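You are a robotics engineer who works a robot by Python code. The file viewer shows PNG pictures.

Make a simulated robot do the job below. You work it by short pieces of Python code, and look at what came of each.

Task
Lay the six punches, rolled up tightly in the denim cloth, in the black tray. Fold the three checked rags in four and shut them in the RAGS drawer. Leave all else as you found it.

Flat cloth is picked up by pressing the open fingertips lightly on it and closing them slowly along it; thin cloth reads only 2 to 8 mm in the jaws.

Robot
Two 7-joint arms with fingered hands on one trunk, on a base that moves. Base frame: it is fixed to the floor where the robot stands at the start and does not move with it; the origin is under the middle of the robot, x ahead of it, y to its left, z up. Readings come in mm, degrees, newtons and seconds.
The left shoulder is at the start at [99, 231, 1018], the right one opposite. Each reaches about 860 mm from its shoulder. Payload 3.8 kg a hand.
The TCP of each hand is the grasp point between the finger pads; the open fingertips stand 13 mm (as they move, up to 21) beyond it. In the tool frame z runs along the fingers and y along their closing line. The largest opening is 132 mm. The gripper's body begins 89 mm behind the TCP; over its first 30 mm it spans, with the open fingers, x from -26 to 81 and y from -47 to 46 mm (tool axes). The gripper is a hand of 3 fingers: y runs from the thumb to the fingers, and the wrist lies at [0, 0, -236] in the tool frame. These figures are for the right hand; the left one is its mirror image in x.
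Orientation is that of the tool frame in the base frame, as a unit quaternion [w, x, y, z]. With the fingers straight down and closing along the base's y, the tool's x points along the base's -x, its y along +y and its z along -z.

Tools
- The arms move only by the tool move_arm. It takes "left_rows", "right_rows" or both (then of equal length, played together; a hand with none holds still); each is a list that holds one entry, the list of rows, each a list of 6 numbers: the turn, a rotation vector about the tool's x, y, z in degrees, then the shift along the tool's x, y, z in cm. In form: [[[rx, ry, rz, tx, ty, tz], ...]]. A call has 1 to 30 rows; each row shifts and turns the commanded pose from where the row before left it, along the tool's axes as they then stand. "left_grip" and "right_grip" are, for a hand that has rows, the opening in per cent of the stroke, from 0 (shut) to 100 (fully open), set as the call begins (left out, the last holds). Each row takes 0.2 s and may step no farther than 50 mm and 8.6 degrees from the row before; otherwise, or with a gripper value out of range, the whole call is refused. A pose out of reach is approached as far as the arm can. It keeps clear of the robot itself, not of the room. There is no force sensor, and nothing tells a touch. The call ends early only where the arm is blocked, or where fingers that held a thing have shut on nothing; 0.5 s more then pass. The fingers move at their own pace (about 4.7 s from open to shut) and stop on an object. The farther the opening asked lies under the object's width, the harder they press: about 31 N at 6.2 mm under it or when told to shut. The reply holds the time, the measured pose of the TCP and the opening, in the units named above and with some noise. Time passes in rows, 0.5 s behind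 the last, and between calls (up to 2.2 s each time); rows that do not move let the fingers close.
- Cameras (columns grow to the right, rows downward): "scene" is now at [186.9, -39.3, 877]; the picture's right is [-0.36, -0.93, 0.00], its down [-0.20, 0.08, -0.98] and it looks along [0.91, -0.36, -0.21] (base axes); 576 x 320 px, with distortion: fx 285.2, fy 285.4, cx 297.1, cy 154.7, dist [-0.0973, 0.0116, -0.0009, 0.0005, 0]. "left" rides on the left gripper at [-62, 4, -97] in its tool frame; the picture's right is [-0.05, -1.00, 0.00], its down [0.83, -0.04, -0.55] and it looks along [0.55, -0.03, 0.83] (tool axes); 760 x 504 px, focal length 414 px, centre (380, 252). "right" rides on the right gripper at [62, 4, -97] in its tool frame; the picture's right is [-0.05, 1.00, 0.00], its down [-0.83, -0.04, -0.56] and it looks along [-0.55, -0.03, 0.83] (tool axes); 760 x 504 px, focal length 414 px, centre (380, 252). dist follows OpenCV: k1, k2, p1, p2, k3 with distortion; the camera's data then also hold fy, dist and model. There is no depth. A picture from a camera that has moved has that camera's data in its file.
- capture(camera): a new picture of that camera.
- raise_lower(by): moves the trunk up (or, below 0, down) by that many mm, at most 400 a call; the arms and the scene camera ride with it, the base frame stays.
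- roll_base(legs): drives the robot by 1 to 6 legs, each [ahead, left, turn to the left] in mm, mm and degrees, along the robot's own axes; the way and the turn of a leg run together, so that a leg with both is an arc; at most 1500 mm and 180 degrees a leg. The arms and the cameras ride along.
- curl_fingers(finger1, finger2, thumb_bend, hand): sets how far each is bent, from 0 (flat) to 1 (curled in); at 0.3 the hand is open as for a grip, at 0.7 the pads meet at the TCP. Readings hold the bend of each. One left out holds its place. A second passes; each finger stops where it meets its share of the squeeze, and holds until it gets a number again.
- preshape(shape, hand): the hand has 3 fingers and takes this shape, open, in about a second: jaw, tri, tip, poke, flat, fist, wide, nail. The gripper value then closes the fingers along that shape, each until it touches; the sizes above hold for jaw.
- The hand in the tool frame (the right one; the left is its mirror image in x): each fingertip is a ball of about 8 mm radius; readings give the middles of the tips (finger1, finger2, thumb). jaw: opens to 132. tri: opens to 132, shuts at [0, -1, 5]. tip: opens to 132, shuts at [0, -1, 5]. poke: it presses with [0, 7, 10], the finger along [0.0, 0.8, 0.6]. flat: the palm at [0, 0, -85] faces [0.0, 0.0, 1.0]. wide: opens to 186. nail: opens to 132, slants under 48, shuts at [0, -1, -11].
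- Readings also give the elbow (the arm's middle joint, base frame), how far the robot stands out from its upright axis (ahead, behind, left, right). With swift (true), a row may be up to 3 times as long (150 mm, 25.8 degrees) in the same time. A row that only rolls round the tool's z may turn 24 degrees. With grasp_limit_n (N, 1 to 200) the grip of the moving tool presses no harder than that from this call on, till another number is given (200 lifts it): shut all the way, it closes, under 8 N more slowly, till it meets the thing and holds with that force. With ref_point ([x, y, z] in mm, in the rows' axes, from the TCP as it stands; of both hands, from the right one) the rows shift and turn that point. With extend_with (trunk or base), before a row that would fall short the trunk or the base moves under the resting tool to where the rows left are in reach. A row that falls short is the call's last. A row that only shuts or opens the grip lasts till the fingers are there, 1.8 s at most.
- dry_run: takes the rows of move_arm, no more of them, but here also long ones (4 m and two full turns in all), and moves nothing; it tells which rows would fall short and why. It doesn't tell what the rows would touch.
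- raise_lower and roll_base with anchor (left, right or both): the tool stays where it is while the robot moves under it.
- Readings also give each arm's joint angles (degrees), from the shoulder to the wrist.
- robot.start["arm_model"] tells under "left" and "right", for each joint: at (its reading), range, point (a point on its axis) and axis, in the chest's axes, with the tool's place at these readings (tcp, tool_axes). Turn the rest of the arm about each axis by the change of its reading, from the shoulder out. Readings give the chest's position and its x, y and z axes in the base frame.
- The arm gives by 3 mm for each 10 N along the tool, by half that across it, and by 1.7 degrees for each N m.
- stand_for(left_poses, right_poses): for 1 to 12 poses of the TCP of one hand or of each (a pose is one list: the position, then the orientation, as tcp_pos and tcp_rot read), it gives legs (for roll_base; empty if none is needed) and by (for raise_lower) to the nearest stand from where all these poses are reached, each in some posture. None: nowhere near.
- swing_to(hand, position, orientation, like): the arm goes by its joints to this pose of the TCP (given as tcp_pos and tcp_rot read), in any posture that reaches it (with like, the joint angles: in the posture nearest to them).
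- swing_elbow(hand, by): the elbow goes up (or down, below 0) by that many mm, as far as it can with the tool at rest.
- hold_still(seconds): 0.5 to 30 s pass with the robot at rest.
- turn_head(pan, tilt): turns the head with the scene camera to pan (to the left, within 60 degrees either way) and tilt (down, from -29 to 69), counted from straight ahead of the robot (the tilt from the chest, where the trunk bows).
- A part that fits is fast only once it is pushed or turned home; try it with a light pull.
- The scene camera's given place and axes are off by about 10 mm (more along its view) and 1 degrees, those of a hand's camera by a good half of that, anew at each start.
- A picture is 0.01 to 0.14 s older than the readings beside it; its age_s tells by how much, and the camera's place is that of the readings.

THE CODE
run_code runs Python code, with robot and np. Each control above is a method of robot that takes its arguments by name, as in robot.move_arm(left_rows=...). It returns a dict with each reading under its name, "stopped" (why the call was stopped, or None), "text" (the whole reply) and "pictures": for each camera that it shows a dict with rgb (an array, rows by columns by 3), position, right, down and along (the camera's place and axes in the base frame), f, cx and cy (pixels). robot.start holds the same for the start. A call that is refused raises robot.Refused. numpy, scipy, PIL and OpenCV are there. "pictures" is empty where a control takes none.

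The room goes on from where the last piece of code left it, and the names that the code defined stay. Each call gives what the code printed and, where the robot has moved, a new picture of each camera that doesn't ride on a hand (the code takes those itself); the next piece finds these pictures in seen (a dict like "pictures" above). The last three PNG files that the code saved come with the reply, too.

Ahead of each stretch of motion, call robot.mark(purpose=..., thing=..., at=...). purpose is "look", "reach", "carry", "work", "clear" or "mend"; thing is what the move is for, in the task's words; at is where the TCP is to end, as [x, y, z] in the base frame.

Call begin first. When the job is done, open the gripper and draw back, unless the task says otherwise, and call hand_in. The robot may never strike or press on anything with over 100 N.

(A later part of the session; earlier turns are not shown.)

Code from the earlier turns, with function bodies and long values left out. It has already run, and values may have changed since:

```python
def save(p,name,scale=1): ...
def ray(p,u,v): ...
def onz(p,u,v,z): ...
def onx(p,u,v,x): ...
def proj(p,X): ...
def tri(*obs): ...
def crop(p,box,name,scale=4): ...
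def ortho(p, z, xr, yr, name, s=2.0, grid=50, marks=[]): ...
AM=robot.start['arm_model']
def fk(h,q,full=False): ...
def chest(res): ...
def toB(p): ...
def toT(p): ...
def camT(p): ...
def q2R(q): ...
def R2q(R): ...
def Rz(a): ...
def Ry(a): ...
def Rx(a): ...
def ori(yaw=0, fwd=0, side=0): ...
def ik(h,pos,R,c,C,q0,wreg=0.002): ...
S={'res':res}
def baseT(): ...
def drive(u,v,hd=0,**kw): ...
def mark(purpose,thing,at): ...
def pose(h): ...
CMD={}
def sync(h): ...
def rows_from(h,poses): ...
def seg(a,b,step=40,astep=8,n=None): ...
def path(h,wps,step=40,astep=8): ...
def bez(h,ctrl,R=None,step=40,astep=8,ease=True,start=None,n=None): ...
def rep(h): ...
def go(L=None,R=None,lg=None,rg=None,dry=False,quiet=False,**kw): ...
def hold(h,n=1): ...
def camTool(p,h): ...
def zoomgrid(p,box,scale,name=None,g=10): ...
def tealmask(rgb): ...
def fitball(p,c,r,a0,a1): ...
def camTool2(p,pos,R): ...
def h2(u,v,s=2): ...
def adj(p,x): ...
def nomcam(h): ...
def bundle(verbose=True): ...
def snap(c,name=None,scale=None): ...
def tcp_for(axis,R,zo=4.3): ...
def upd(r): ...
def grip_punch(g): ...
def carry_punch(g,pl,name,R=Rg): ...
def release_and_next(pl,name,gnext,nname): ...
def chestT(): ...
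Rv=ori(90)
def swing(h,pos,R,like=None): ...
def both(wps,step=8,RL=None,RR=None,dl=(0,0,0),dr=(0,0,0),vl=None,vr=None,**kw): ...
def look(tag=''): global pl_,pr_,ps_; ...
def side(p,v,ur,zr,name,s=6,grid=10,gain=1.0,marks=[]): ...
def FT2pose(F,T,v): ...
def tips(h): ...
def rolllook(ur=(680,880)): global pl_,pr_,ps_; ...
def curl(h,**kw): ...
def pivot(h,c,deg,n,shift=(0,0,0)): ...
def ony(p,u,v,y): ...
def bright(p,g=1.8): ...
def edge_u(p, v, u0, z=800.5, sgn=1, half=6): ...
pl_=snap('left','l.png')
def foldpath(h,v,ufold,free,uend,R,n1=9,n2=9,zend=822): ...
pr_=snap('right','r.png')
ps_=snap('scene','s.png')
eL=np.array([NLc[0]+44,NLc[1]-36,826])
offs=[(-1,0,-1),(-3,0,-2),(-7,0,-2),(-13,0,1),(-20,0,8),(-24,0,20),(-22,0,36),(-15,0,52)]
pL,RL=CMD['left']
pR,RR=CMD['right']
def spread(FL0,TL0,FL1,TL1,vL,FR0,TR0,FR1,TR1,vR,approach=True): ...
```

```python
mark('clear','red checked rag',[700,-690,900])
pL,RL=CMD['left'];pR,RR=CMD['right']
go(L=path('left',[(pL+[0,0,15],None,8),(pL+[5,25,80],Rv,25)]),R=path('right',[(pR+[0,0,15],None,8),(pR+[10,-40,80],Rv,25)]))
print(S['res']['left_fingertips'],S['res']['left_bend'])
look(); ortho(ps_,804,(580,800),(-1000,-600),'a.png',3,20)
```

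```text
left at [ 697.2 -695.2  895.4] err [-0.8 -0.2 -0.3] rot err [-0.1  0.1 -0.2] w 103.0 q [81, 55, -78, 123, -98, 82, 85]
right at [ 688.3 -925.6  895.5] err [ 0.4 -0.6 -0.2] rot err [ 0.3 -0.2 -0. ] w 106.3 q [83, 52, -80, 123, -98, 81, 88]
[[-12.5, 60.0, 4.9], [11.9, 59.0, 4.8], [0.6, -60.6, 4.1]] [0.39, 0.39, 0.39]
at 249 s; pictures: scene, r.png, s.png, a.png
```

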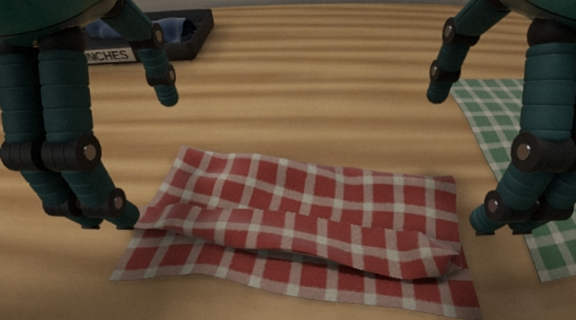

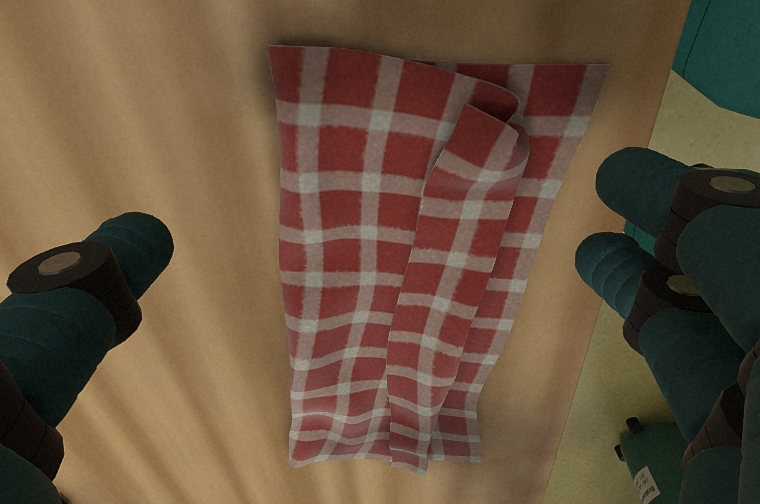

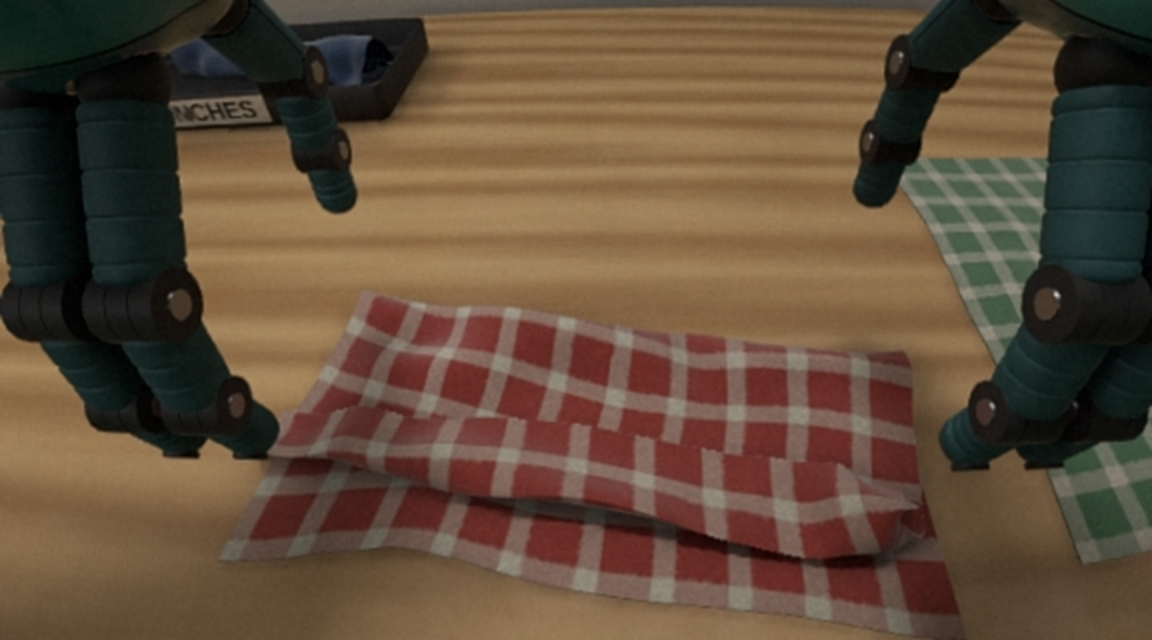

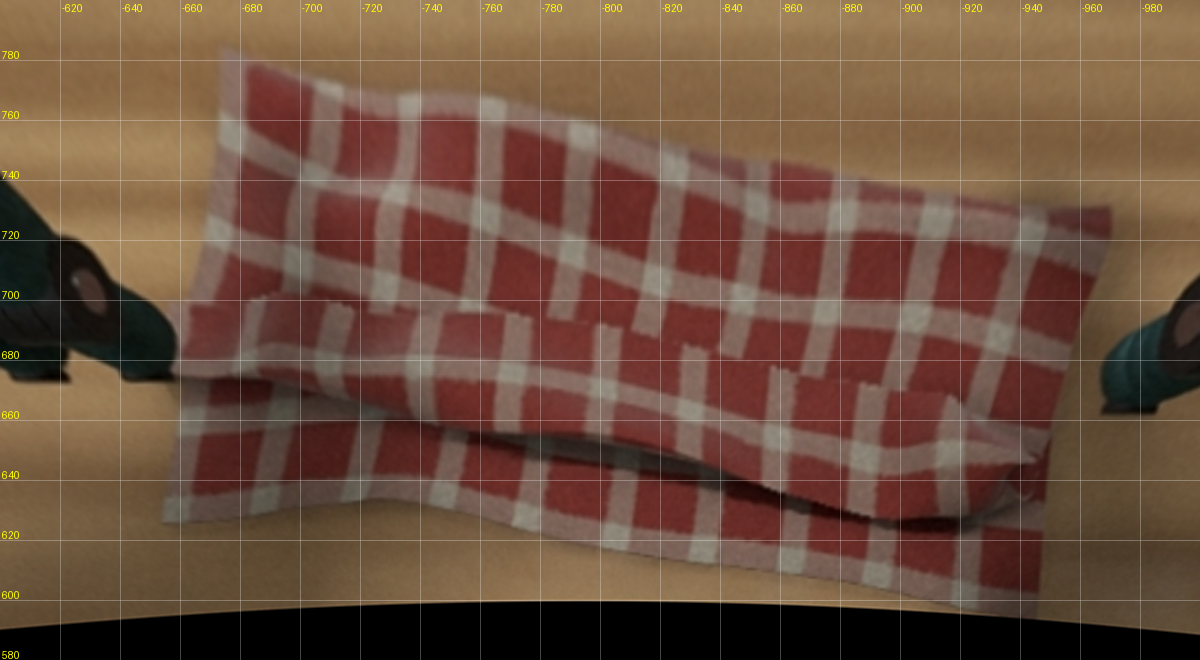

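```python
look()
rep('left'); rep('right')
print(baseT())
import inspect
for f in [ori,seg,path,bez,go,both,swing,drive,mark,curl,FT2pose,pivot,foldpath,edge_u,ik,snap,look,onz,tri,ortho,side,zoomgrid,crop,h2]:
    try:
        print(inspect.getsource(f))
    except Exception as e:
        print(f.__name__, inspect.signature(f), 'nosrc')
```

```text
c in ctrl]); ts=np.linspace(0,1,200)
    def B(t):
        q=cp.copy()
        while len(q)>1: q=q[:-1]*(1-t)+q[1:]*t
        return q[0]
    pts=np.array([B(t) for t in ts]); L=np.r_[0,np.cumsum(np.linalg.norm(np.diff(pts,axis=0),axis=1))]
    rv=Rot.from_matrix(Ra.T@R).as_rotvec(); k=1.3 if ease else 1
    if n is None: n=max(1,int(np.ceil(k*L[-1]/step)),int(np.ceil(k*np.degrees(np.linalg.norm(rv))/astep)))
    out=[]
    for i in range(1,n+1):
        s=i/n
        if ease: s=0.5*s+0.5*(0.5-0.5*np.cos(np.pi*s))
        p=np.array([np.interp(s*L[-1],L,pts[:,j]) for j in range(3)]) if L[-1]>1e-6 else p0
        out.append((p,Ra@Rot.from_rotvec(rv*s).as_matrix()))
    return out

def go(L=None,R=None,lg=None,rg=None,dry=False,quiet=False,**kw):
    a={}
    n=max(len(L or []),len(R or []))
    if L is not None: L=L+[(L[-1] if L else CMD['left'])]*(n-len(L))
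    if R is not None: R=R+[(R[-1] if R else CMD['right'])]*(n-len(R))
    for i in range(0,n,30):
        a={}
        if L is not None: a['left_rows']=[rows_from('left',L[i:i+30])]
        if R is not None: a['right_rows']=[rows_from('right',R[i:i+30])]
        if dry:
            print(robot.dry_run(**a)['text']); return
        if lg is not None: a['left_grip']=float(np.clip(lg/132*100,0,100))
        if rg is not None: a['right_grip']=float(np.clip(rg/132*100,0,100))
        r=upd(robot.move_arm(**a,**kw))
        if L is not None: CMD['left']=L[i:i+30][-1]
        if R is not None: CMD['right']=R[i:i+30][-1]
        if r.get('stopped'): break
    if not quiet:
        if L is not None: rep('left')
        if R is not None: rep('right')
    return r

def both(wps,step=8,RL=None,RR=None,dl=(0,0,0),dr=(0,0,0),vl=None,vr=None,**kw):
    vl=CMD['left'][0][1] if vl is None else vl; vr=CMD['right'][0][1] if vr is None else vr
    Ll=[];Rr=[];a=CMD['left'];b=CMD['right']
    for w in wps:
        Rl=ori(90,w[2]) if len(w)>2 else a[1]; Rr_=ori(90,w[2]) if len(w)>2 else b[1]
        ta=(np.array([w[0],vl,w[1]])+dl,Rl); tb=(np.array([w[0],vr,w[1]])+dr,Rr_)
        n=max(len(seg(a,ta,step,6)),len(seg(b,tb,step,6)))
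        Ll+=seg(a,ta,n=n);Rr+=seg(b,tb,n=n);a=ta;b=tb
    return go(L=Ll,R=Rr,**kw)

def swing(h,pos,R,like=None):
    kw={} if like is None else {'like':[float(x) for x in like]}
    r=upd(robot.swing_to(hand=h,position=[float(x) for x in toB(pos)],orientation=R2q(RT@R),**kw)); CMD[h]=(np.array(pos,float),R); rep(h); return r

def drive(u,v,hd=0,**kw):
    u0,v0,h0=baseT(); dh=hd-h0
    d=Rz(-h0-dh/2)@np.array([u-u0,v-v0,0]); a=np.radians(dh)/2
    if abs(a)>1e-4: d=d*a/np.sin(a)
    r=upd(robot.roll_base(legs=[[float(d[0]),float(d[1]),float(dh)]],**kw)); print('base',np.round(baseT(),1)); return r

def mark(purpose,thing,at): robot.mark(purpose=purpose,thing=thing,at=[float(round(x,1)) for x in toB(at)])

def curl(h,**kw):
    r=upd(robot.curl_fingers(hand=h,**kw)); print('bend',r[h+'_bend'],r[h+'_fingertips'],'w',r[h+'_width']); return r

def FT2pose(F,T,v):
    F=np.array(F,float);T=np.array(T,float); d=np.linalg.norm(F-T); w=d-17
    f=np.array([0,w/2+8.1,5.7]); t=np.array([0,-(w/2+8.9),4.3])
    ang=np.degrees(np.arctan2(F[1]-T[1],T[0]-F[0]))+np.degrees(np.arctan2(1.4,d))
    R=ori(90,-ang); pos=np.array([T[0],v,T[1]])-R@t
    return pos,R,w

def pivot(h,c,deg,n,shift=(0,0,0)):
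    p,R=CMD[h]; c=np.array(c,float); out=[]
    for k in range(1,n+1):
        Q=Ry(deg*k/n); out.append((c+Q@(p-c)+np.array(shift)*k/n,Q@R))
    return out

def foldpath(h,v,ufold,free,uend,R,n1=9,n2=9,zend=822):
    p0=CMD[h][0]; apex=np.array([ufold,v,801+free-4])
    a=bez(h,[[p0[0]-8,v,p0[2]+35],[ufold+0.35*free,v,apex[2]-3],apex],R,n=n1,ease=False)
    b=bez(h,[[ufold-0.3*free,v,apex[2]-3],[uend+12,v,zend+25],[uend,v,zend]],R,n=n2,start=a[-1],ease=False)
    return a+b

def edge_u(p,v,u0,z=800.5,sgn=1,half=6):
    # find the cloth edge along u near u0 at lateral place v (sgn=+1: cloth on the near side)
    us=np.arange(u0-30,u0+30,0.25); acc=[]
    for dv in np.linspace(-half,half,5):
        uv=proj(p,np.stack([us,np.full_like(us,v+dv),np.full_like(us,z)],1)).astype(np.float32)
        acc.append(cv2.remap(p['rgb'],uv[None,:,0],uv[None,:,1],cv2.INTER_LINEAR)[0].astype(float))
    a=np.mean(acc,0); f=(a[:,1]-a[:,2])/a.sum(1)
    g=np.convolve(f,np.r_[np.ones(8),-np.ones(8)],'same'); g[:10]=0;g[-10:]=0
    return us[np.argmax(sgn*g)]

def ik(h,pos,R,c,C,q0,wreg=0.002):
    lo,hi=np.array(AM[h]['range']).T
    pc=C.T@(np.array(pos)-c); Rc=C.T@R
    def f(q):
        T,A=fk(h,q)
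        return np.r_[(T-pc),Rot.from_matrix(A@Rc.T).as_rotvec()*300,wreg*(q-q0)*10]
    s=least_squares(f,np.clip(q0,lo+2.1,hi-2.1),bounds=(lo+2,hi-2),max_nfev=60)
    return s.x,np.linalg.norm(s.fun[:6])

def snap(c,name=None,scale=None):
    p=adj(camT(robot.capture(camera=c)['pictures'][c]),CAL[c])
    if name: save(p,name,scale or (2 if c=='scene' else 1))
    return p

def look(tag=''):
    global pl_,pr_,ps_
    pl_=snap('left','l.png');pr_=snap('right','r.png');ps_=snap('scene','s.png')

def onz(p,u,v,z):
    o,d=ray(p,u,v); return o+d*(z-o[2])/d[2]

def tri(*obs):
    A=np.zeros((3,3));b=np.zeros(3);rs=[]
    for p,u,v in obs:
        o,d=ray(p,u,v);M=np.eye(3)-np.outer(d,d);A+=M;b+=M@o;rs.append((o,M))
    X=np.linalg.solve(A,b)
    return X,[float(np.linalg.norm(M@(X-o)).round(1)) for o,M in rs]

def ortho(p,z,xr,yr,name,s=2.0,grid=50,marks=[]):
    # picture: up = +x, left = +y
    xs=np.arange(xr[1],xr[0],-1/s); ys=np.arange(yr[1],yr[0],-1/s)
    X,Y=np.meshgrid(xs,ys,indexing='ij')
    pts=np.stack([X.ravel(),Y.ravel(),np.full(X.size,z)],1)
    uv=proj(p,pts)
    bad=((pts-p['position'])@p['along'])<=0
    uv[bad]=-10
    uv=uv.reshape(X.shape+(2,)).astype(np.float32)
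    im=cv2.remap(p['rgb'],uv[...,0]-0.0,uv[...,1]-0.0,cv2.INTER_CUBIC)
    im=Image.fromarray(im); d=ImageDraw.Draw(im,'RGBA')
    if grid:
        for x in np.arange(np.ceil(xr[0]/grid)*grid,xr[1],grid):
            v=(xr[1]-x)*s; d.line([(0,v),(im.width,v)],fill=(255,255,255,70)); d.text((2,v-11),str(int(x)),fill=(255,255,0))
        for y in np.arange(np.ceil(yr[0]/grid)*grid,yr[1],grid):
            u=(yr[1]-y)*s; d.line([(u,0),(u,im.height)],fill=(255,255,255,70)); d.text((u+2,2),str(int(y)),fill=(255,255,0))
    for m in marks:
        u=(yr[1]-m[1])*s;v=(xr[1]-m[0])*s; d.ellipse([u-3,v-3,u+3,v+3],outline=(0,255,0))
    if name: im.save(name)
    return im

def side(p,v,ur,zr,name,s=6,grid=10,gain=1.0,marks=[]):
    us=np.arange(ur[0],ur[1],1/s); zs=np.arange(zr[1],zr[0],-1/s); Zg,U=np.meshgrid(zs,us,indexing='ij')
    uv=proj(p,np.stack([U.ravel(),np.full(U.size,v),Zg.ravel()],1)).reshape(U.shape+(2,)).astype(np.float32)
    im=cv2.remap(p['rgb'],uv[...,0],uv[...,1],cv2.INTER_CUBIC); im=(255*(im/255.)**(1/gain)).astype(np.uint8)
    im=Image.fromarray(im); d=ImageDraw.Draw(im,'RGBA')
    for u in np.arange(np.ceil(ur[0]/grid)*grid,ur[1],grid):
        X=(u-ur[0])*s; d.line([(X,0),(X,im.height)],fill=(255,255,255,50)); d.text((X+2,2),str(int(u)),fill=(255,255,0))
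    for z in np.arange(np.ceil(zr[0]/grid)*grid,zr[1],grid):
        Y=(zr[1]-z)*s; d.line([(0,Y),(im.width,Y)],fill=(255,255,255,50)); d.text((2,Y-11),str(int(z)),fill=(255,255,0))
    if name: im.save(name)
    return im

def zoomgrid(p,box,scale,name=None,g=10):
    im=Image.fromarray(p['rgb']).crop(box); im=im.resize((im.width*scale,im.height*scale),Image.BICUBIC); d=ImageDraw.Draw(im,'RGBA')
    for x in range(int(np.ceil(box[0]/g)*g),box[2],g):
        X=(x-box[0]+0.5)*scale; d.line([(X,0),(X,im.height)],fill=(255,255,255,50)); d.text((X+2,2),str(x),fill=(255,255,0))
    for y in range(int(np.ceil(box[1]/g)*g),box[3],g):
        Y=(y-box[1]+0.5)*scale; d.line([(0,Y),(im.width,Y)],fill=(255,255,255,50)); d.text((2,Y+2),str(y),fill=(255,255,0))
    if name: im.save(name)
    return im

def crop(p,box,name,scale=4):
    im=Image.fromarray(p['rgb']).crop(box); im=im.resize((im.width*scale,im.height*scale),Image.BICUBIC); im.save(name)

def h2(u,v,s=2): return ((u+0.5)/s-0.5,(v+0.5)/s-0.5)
at 249 s; pictures: l.png, r.png, s.png
```

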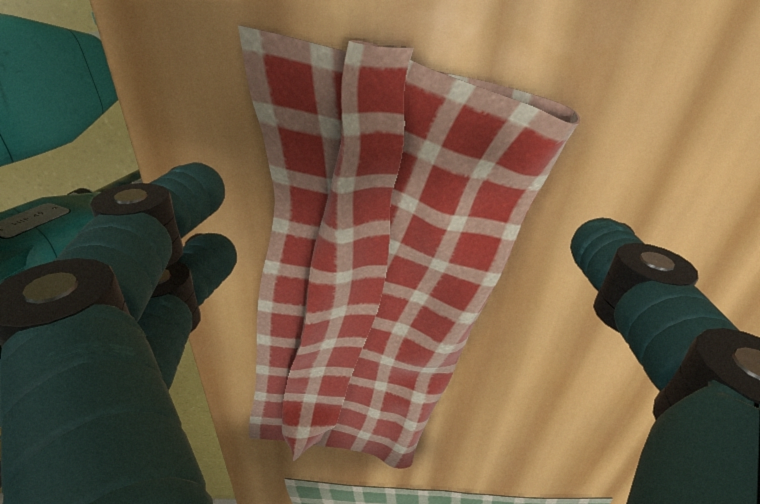

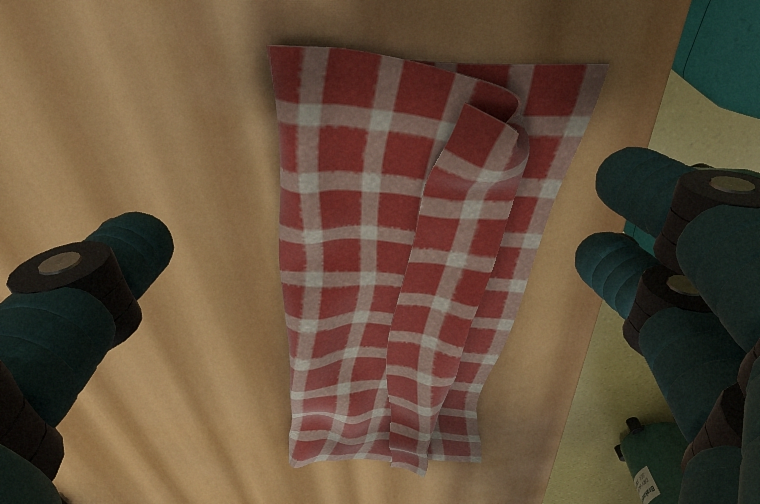

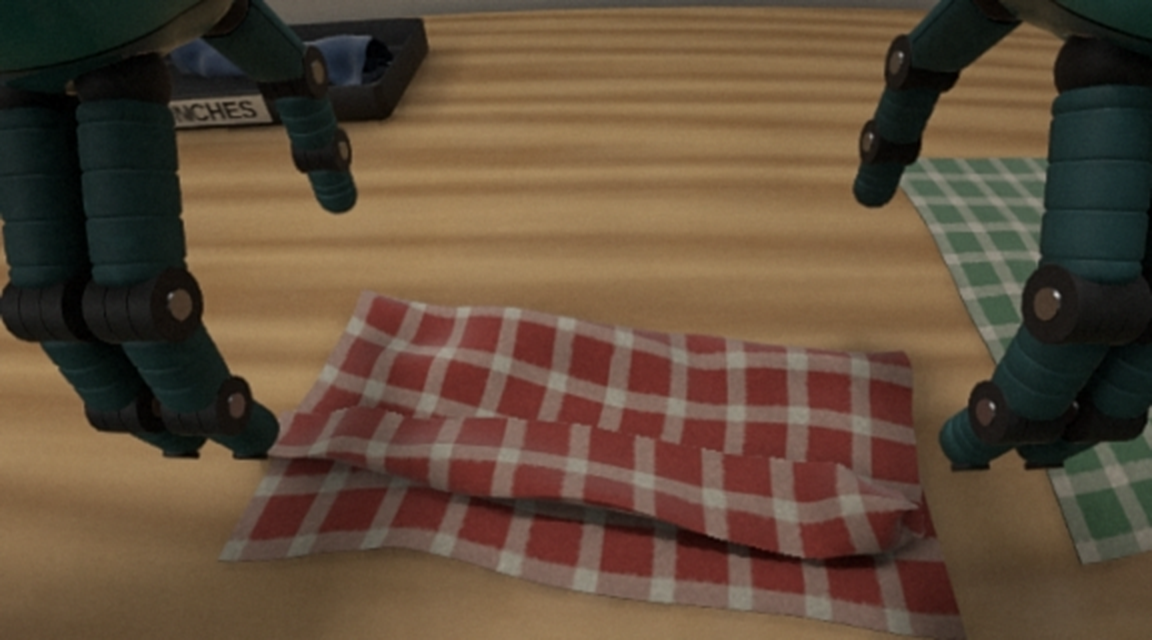

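```python
rep('left'); rep('right'); print(baseT())
ortho(pl_,803,(560,820),(-1000,-620),'ol.png',s=3,grid=20)
ortho(pr_,803,(560,820),(-1000,-620),'or.png',s=3,grid=20)
ortho(ps_,803,(560,820),(-1000,-620),'os.png',s=3,grid=20)
```

```text
left at [ 697.2 -695.2  895.4] err [-0.8 -0.2 -0.3] rot err [-0.1  0.1 -0.2] w 103.0 q [81, 55, -78, 123, -98, 82, 85]
right at [ 688.3 -925.6  895.5] err [ 0.4 -0.6 -0.2] rot err [ 0.3 -0.2 -0. ] w 106.3 q [83, 52, -80, 123, -98, 81, 88]
(np.float64(349.03192691267884), np.float64(-815.8260316977035), np.float64(-0.7000000000000002))
at 249 s; pictures: ol.png, or.png, os.png
```

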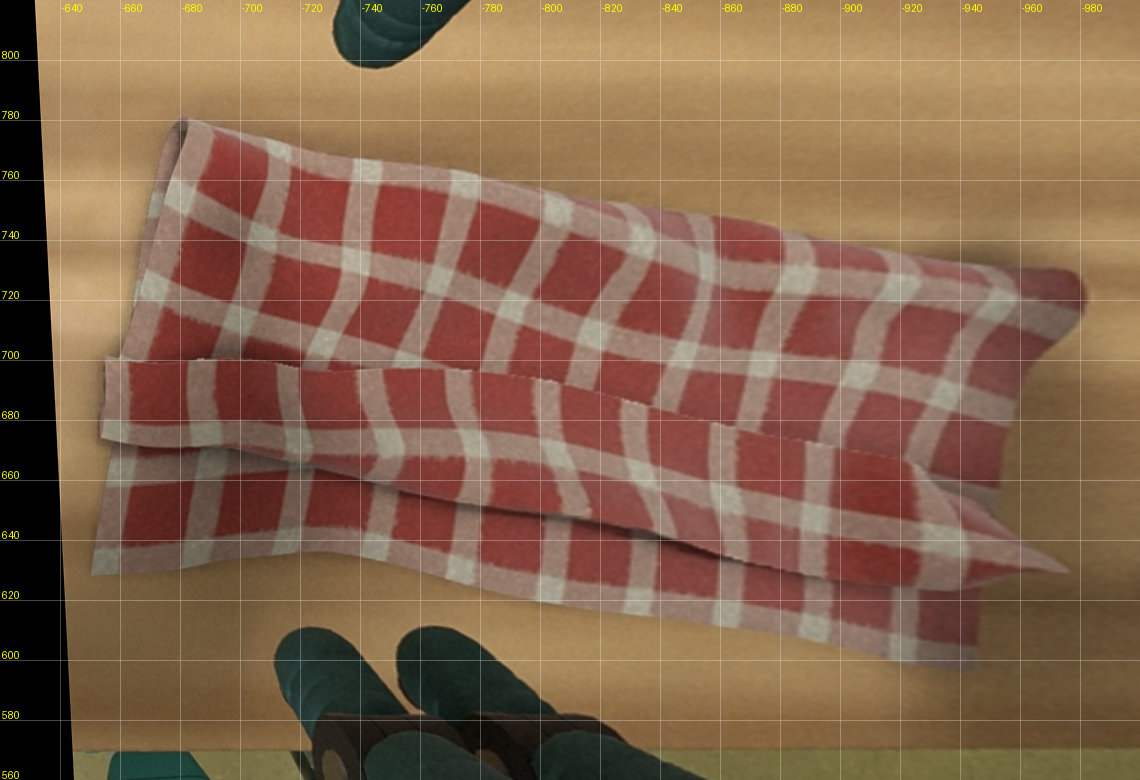

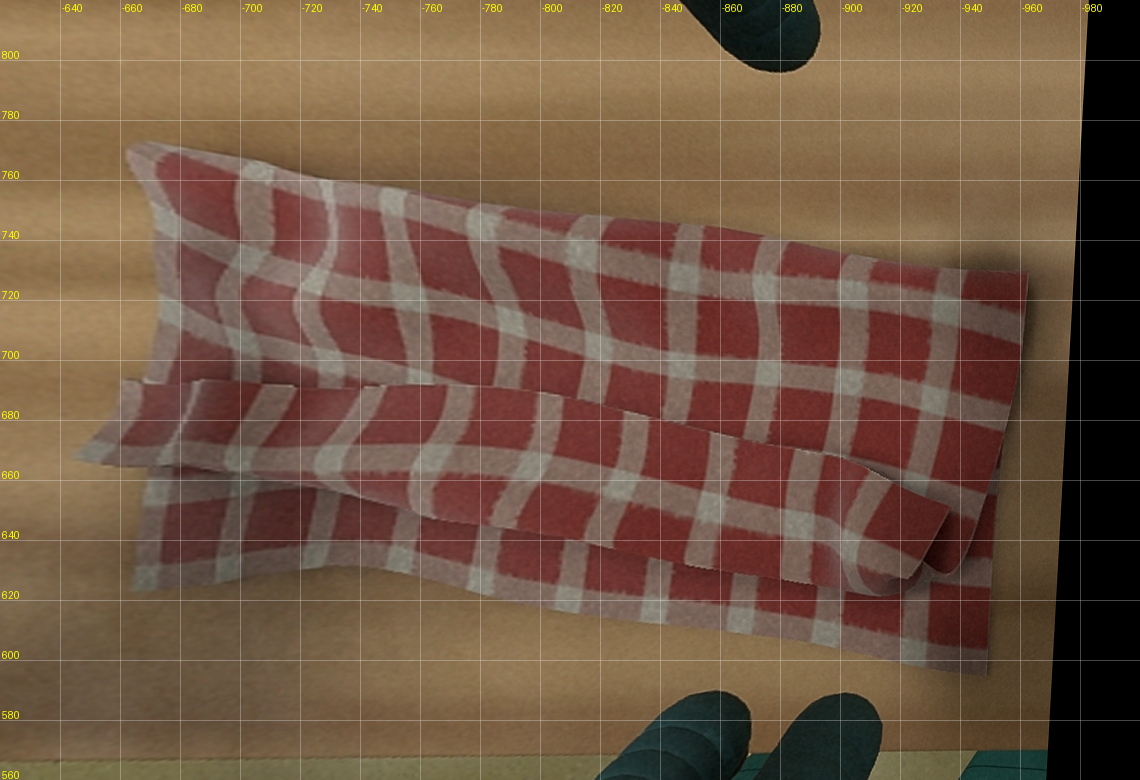

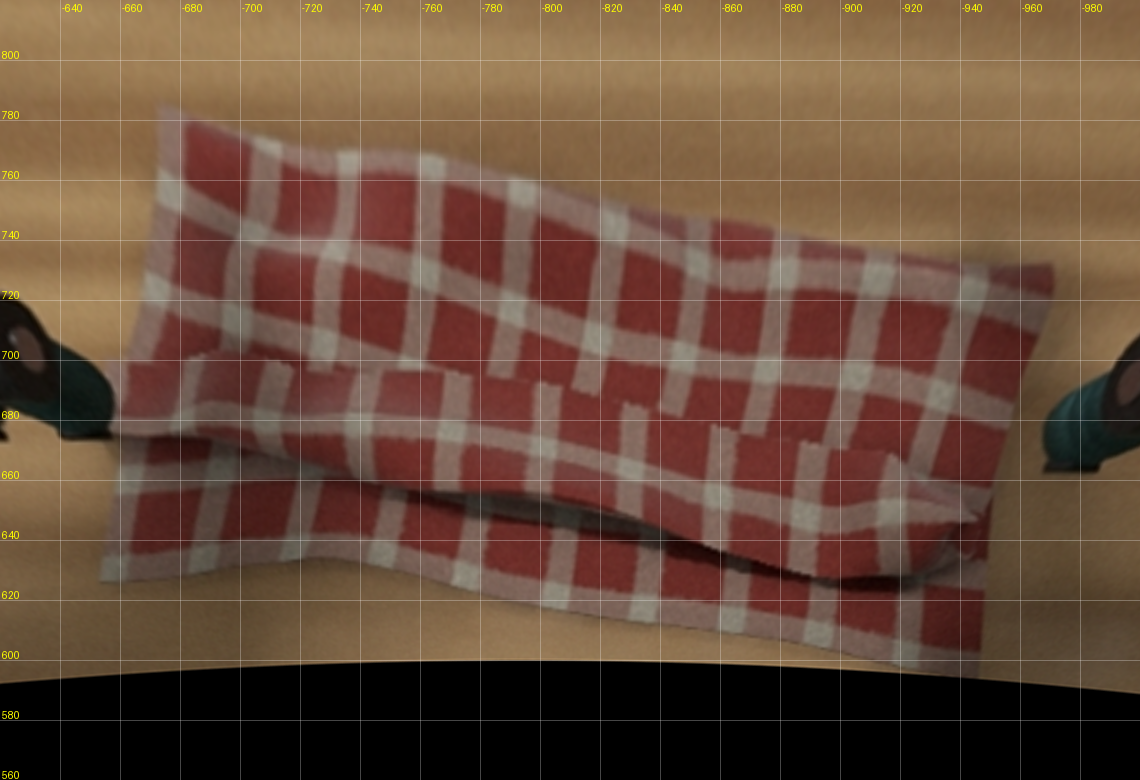

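```python
def FT3(F,T):
    F=np.array(F,float);T=np.array(T,float); dh=np.linalg.norm((T-F)[:2]); d=np.linalg.norm(T-F); w=d-17
    psi=np.degrees(np.arctan2(T[1]-F[1],T[0]-F[0]))
    ang=np.degrees(np.arctan2(F[2]-T[2],dh))+np.degrees(np.arctan2(1.4,d))
    R=Rz(psi)@ori(90,-ang); t=np.array([0,-(w/2+8.9),4.3])
    return T-R@t,R
def dirv(psi): return np.array([np.cos(np.radians(psi)),np.sin(np.radians(psi)),0])
FL=np.array([692,-694,810.6]); dL=dirv(-14); TL=FL+35*dL; TL[2]=809.8
FR=np.array([661,-893,810.6]); dR=dirv(-8); TR=FR+35*dR; TR[2]=809.8
pL=FT3(FL,TL); pR=FT3(FR,TR); print(pL[0],pR[0])
mark('mend','red rag hem',pL[0])
up=np.array([0,0,16.])
go(L=bez('left',[pL[0]+[0,0,50],pL[0]+up],pL[1],n=13),R=bez('right',[pR[0]+[0,0,50],pR[0]+up],pR[1],n=13),lg=18,rg=18)
print(tips('left'),tips('right'))
look()
```

```text
[ 708.9 -698.2  815.2] [ 678.2 -895.4  815.2]
left at [ 709.1 -697.7  830.4] err [ 0.3  0.5 -0.8] rot err [ 0.1 -0.1 -0.2] w 18.2 q [77, 49, -82, 113, -101, 78, 67]
right at [ 679.6 -895.7  830.7] err [ 1.4 -0.3 -0.5] rot err [ 0.2 -0.2 -0.2] w 16.4 q [78, 44, -83, 116, -102, 78, 96]
[[ 696.2 -682.7  826. ]
 [ 689.2 -705.1  826.4]
 [ 726.  -702.3  824.9]] [[ 661.  -904.7  826.6]
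 [ 664.5 -881.1  826.8]
 [ 696.6 -898.4  824.6]]
at 252 s; pictures: scene, l.png, r.png, s.png
```

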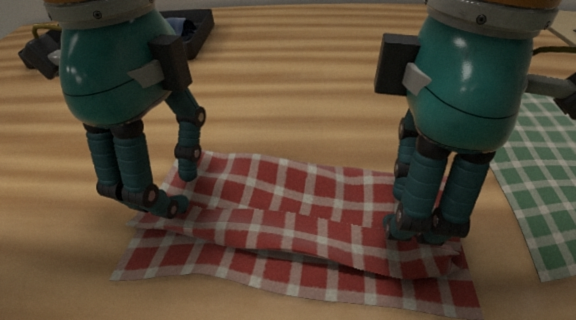

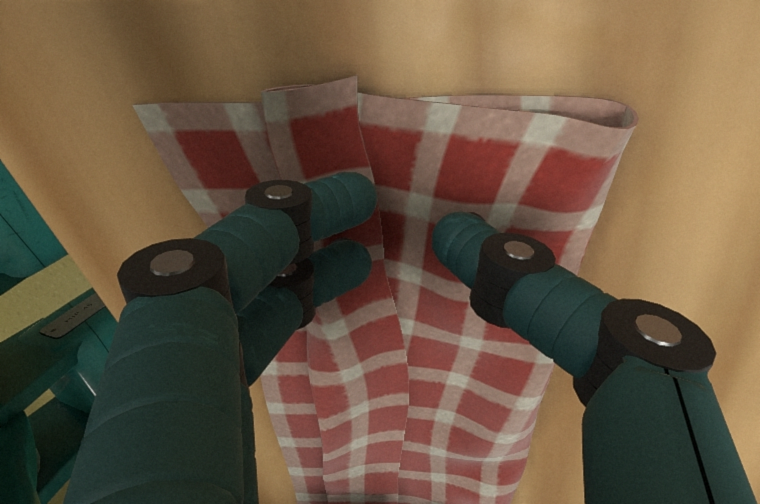

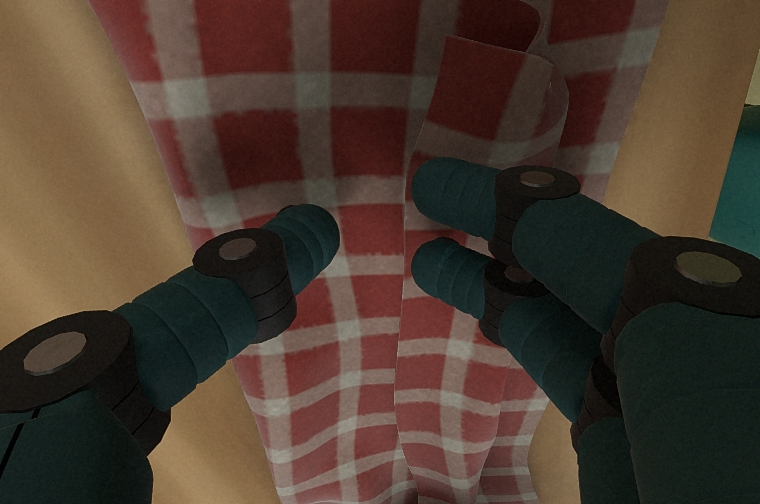

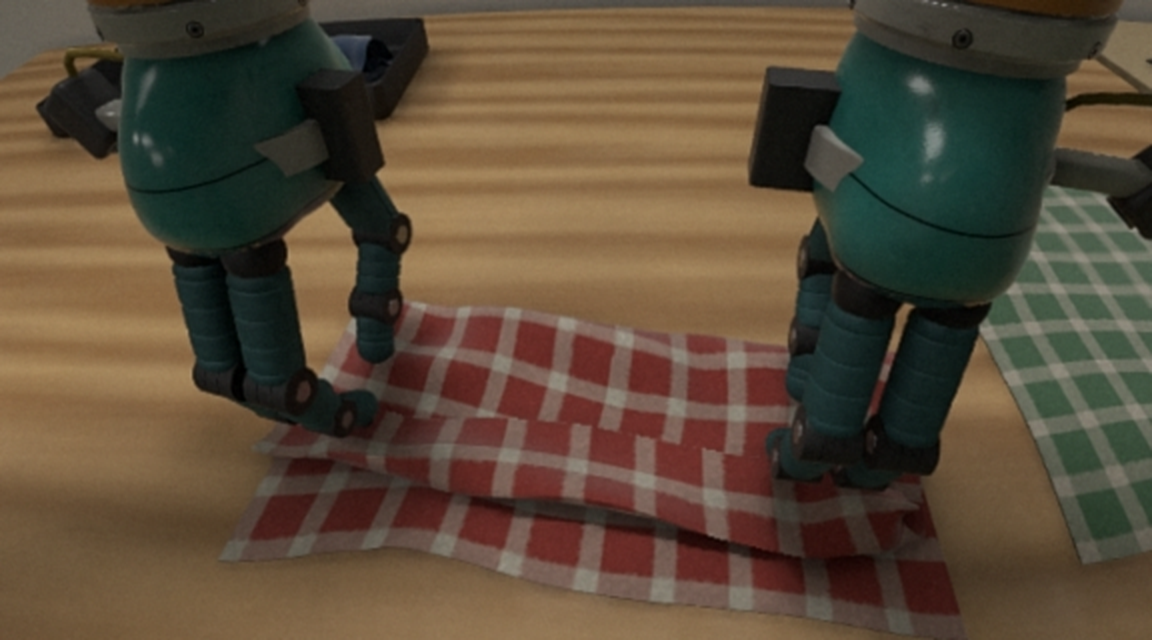

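```python
TR=TR+np.array([-1.0,0,0]); FR=FR+np.array([-1.0,0,0]); pR=FT3(FR,TR)
go(L=seg(CMD['left'],pL,n=4),R=seg(CMD['right'],pR,n=4))
print(tips('left'),tips('right'))
look()
```

```text
left at [ 709.9 -698.1  816.4] err [1.  0.1 1.2] rot err [ 0.1 -0.2 -0.2] w 18.7 q [75, 48, -83, 112, -103, 77, 66]
right at [ 678.6 -895.   816.5] err [1.4 0.4 1.3] rot err [ 0.1 -0.4 -0.1] w 16.6 q [76, 43, -84, 115, -105, 77, 96]
[[ 696.4 -682.1  812.9]
 [ 690.  -705.6  812.3]
 [ 726.7 -702.9  812.6]] [[ 660.  -904.   812.3]
 [ 663.6 -880.5  812.5]
 [ 695.7 -897.2  811.6]]
at 253 s; pictures: scene, l.png, r.png, s.png
```

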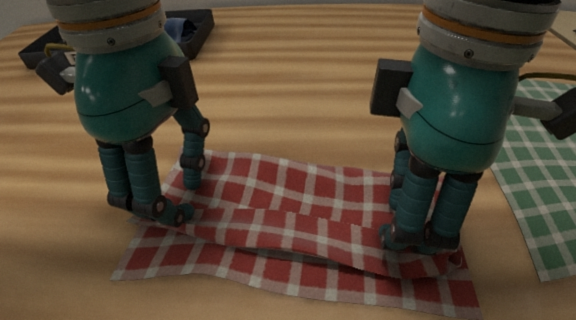

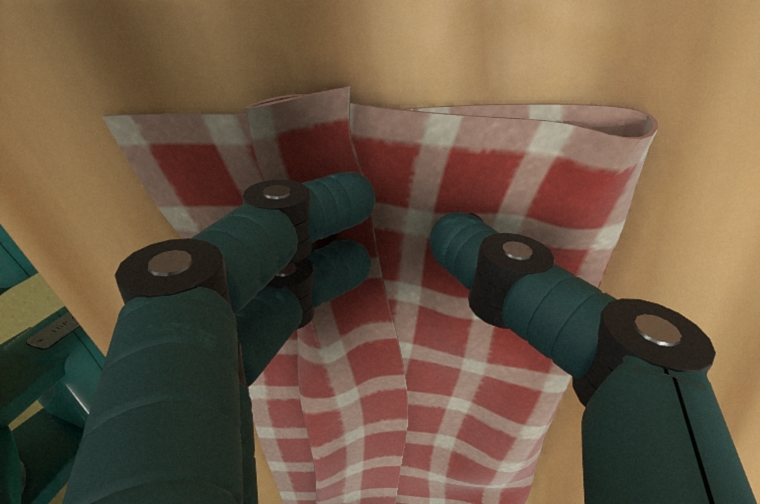

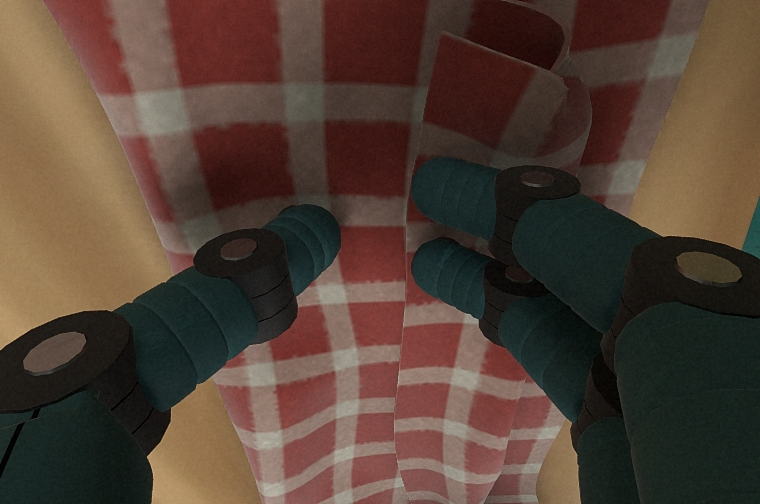

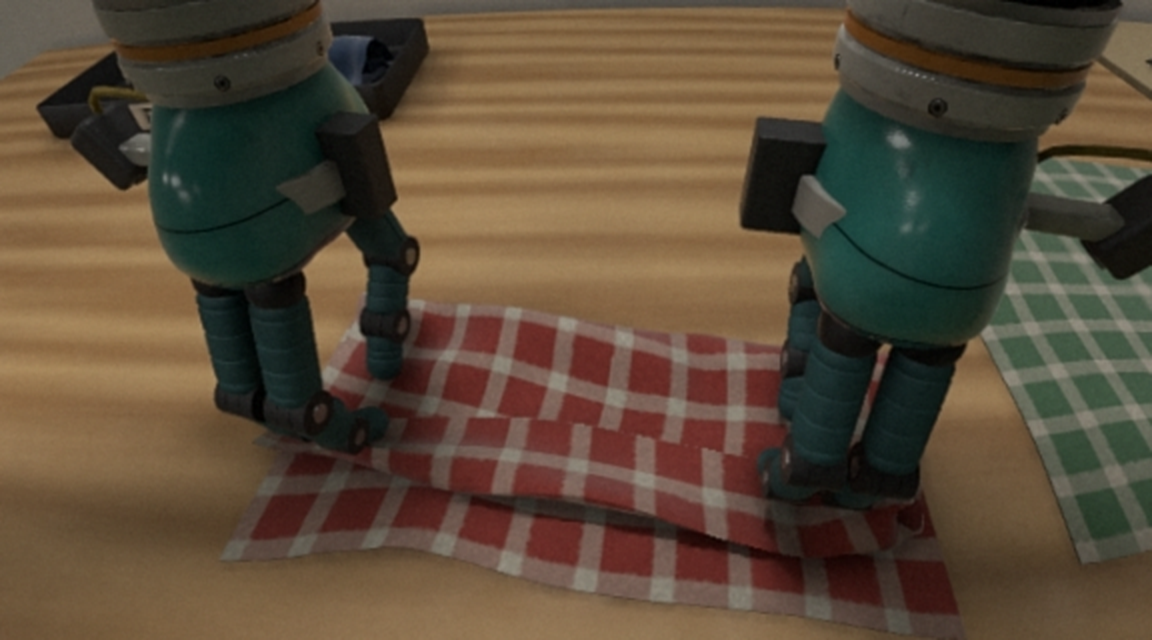

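```python
def stroke(F,T,d,n,zf):
    out=[]
    for k in range(1,n+1):
        Fk=F-d*5.6*k; Fk[2]=F[2]+(zf-F[2])*k/n
        out.append(FT3(Fk,T))
    return out
Ll=stroke(FL,TL,dL,15,810.2); Rr=stroke(FR,TR,dR,15,810.2)
for dz in (8,20,36,55):
    Ll.append((Ll[14][0]+[0,0,dz]-dL*min(dz,20)*0.3,Ll[14][1])); Rr.append((Rr[14][0]+[0,0,dz]-dR*min(dz,20)*0.3,Rr[14][1]))
mark('mend','red rag hem',Ll[14][0])
go(L=Ll,R=Rr,lg=122,rg=122)
look()
```

```text
left at [ 662.2 -686.2  869.4] err [ 0.1  0.4 -0.6] rot err [ 0.  -0.  -0.2] w 121.7 q [78, 56, -81, 128, -102, 80, 76]
right at [ 630.3 -888.5  869.6] err [ 0.8  0.2 -0.4] rot err [-0.   0.  -0.2] w 122.2 q [80, 44, -82, 129, -104, 82, 109]
at 257 s; pictures: scene, l.png, r.png, s.png
```

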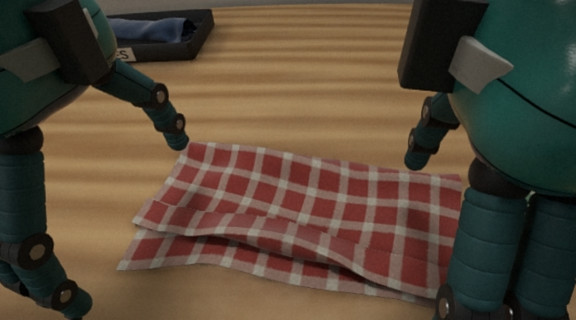

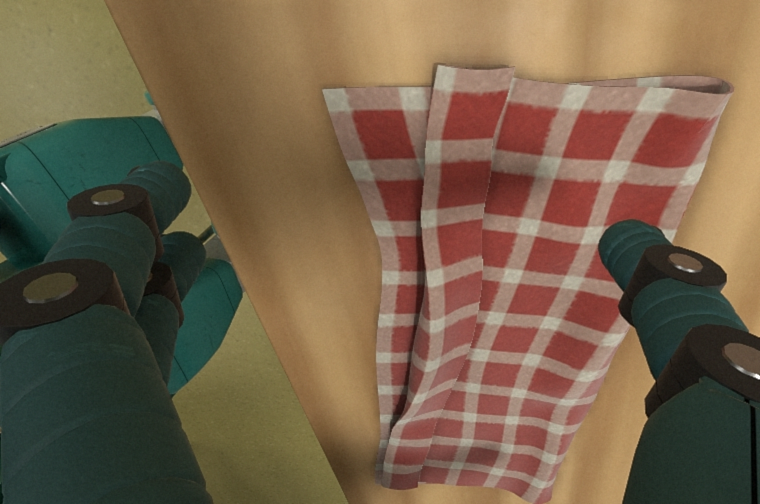

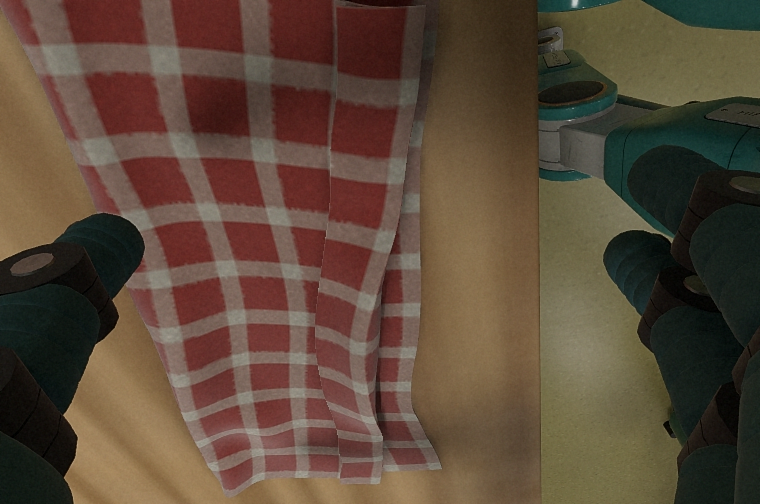

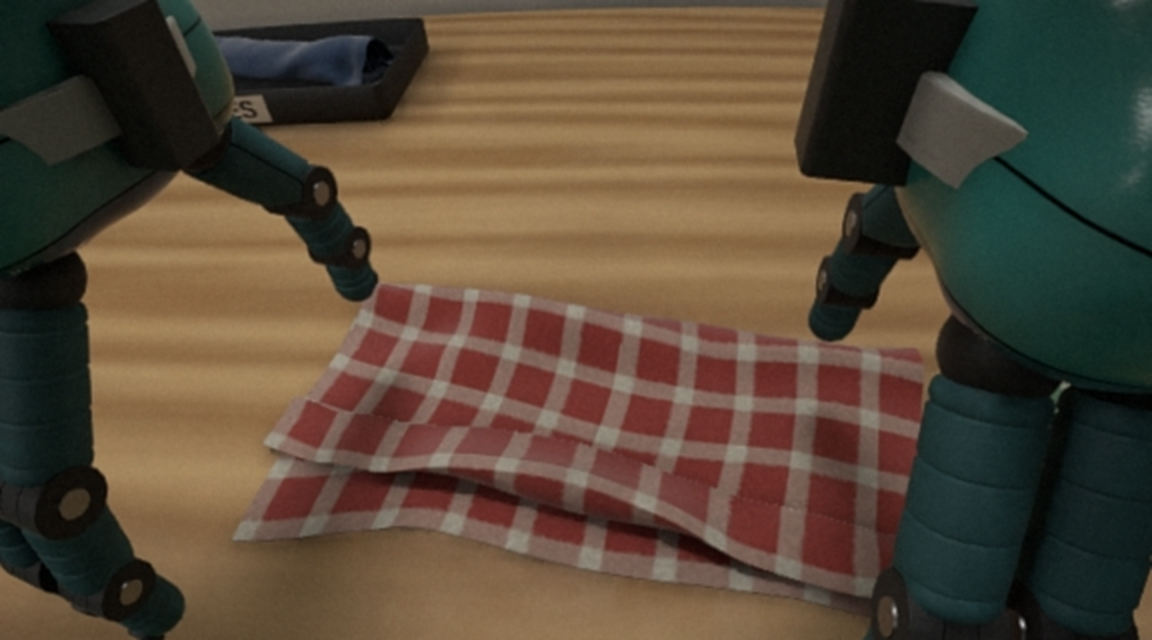

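```python
ortho(pl_,803,(540,820),(-1000,-620),'ol.png',s=3,grid=20)
ortho(pr_,803,(540,820),(-1000,-620),'or.png',s=3,grid=20)
ortho(ps_,803,(540,820),(-1000,-620),'os.png',s=3,grid=20)
print({k:v for k,v in S['res'].items() if k not in('text','pictures')})
for h in ('left','right'): print(h,AM[h]['range'])
```

```text
{'stopped': None, 't': 257.4, 'left_tcp_pos': [582.9, -754.7, 869.4], 'left_tcp_rot': [-0.004, -0.57, 0.822, 0.006], 'left_width': 121.7, 'left_shape': 'jaw', 'left_bend': [0.33, 0.33, 0.33], 'left_fingertips': [[-12.4, 68.7, 5.2], [11.9, 68.9, 4.8], [-0.6, -70.2, 4.7]], 'left_joint angles': [78.0, 55.6, -80.8, 128.4, -102.3, 80.0, 76.1], 'left_elbow': [592.0, -463.0, 1165.0], 'right_tcp_pos': [529.0, -952.3, 869.6], 'right_tcp_rot': [-0.005, -0.612, 0.791, 0.006], 'right_width': 122.2, 'right_shape': 'jaw', 'right_bend': [0.33, 0.33, 0.33], 'right_fingertips': [[11.2, 70.0, 4.2], [-12.0, 68.7, 4.7], [0.5, -69.9, 4.1]], 'right_joint angles': [80.4, 44.0, -81.7, 128.6, -103.6, 82.5, 109.4], 'right_elbow': [530.1, -1249.0, 1150.1], "left joints allow a turn about the tool's z of": [250.0, -100.0], "right joints allow a turn about the tool's z of": [70.0, -280.0], 'trunk travel left (down, up)': [-481.0, 0.0], 'robot x, y, heading': [257.4, -849.2, -7.0], 'stands out': [390.0, 280.0, 490.0, 430.0], 'chest position': [238.5, -846.9, 1183.4], 'chest axes': [[0.9858, -0.116, -0.1214], [0.1169, 0.9931, 0.0], [0.1205, -0.0142, 0.9926]], 'head pan, tilt': [-0.1, 46.9]}
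left [[-66.0, 170.0], [-23.0, 147.0], [-147.0, 147.0], [2.0, 144.0], [-164.0, 164.0], [-115.0, 115.0], [-172.0, 172.0]]
right [[-66.0, 170.0], [-23.0, 147.0], [-147.0, 147.0], [2.0, 144.0], [-164.0, 164.0], [-115.0, 115.0], [-172.0, 172.0]]
at 257 s; pictures: ol.png, or.png, os.png
```

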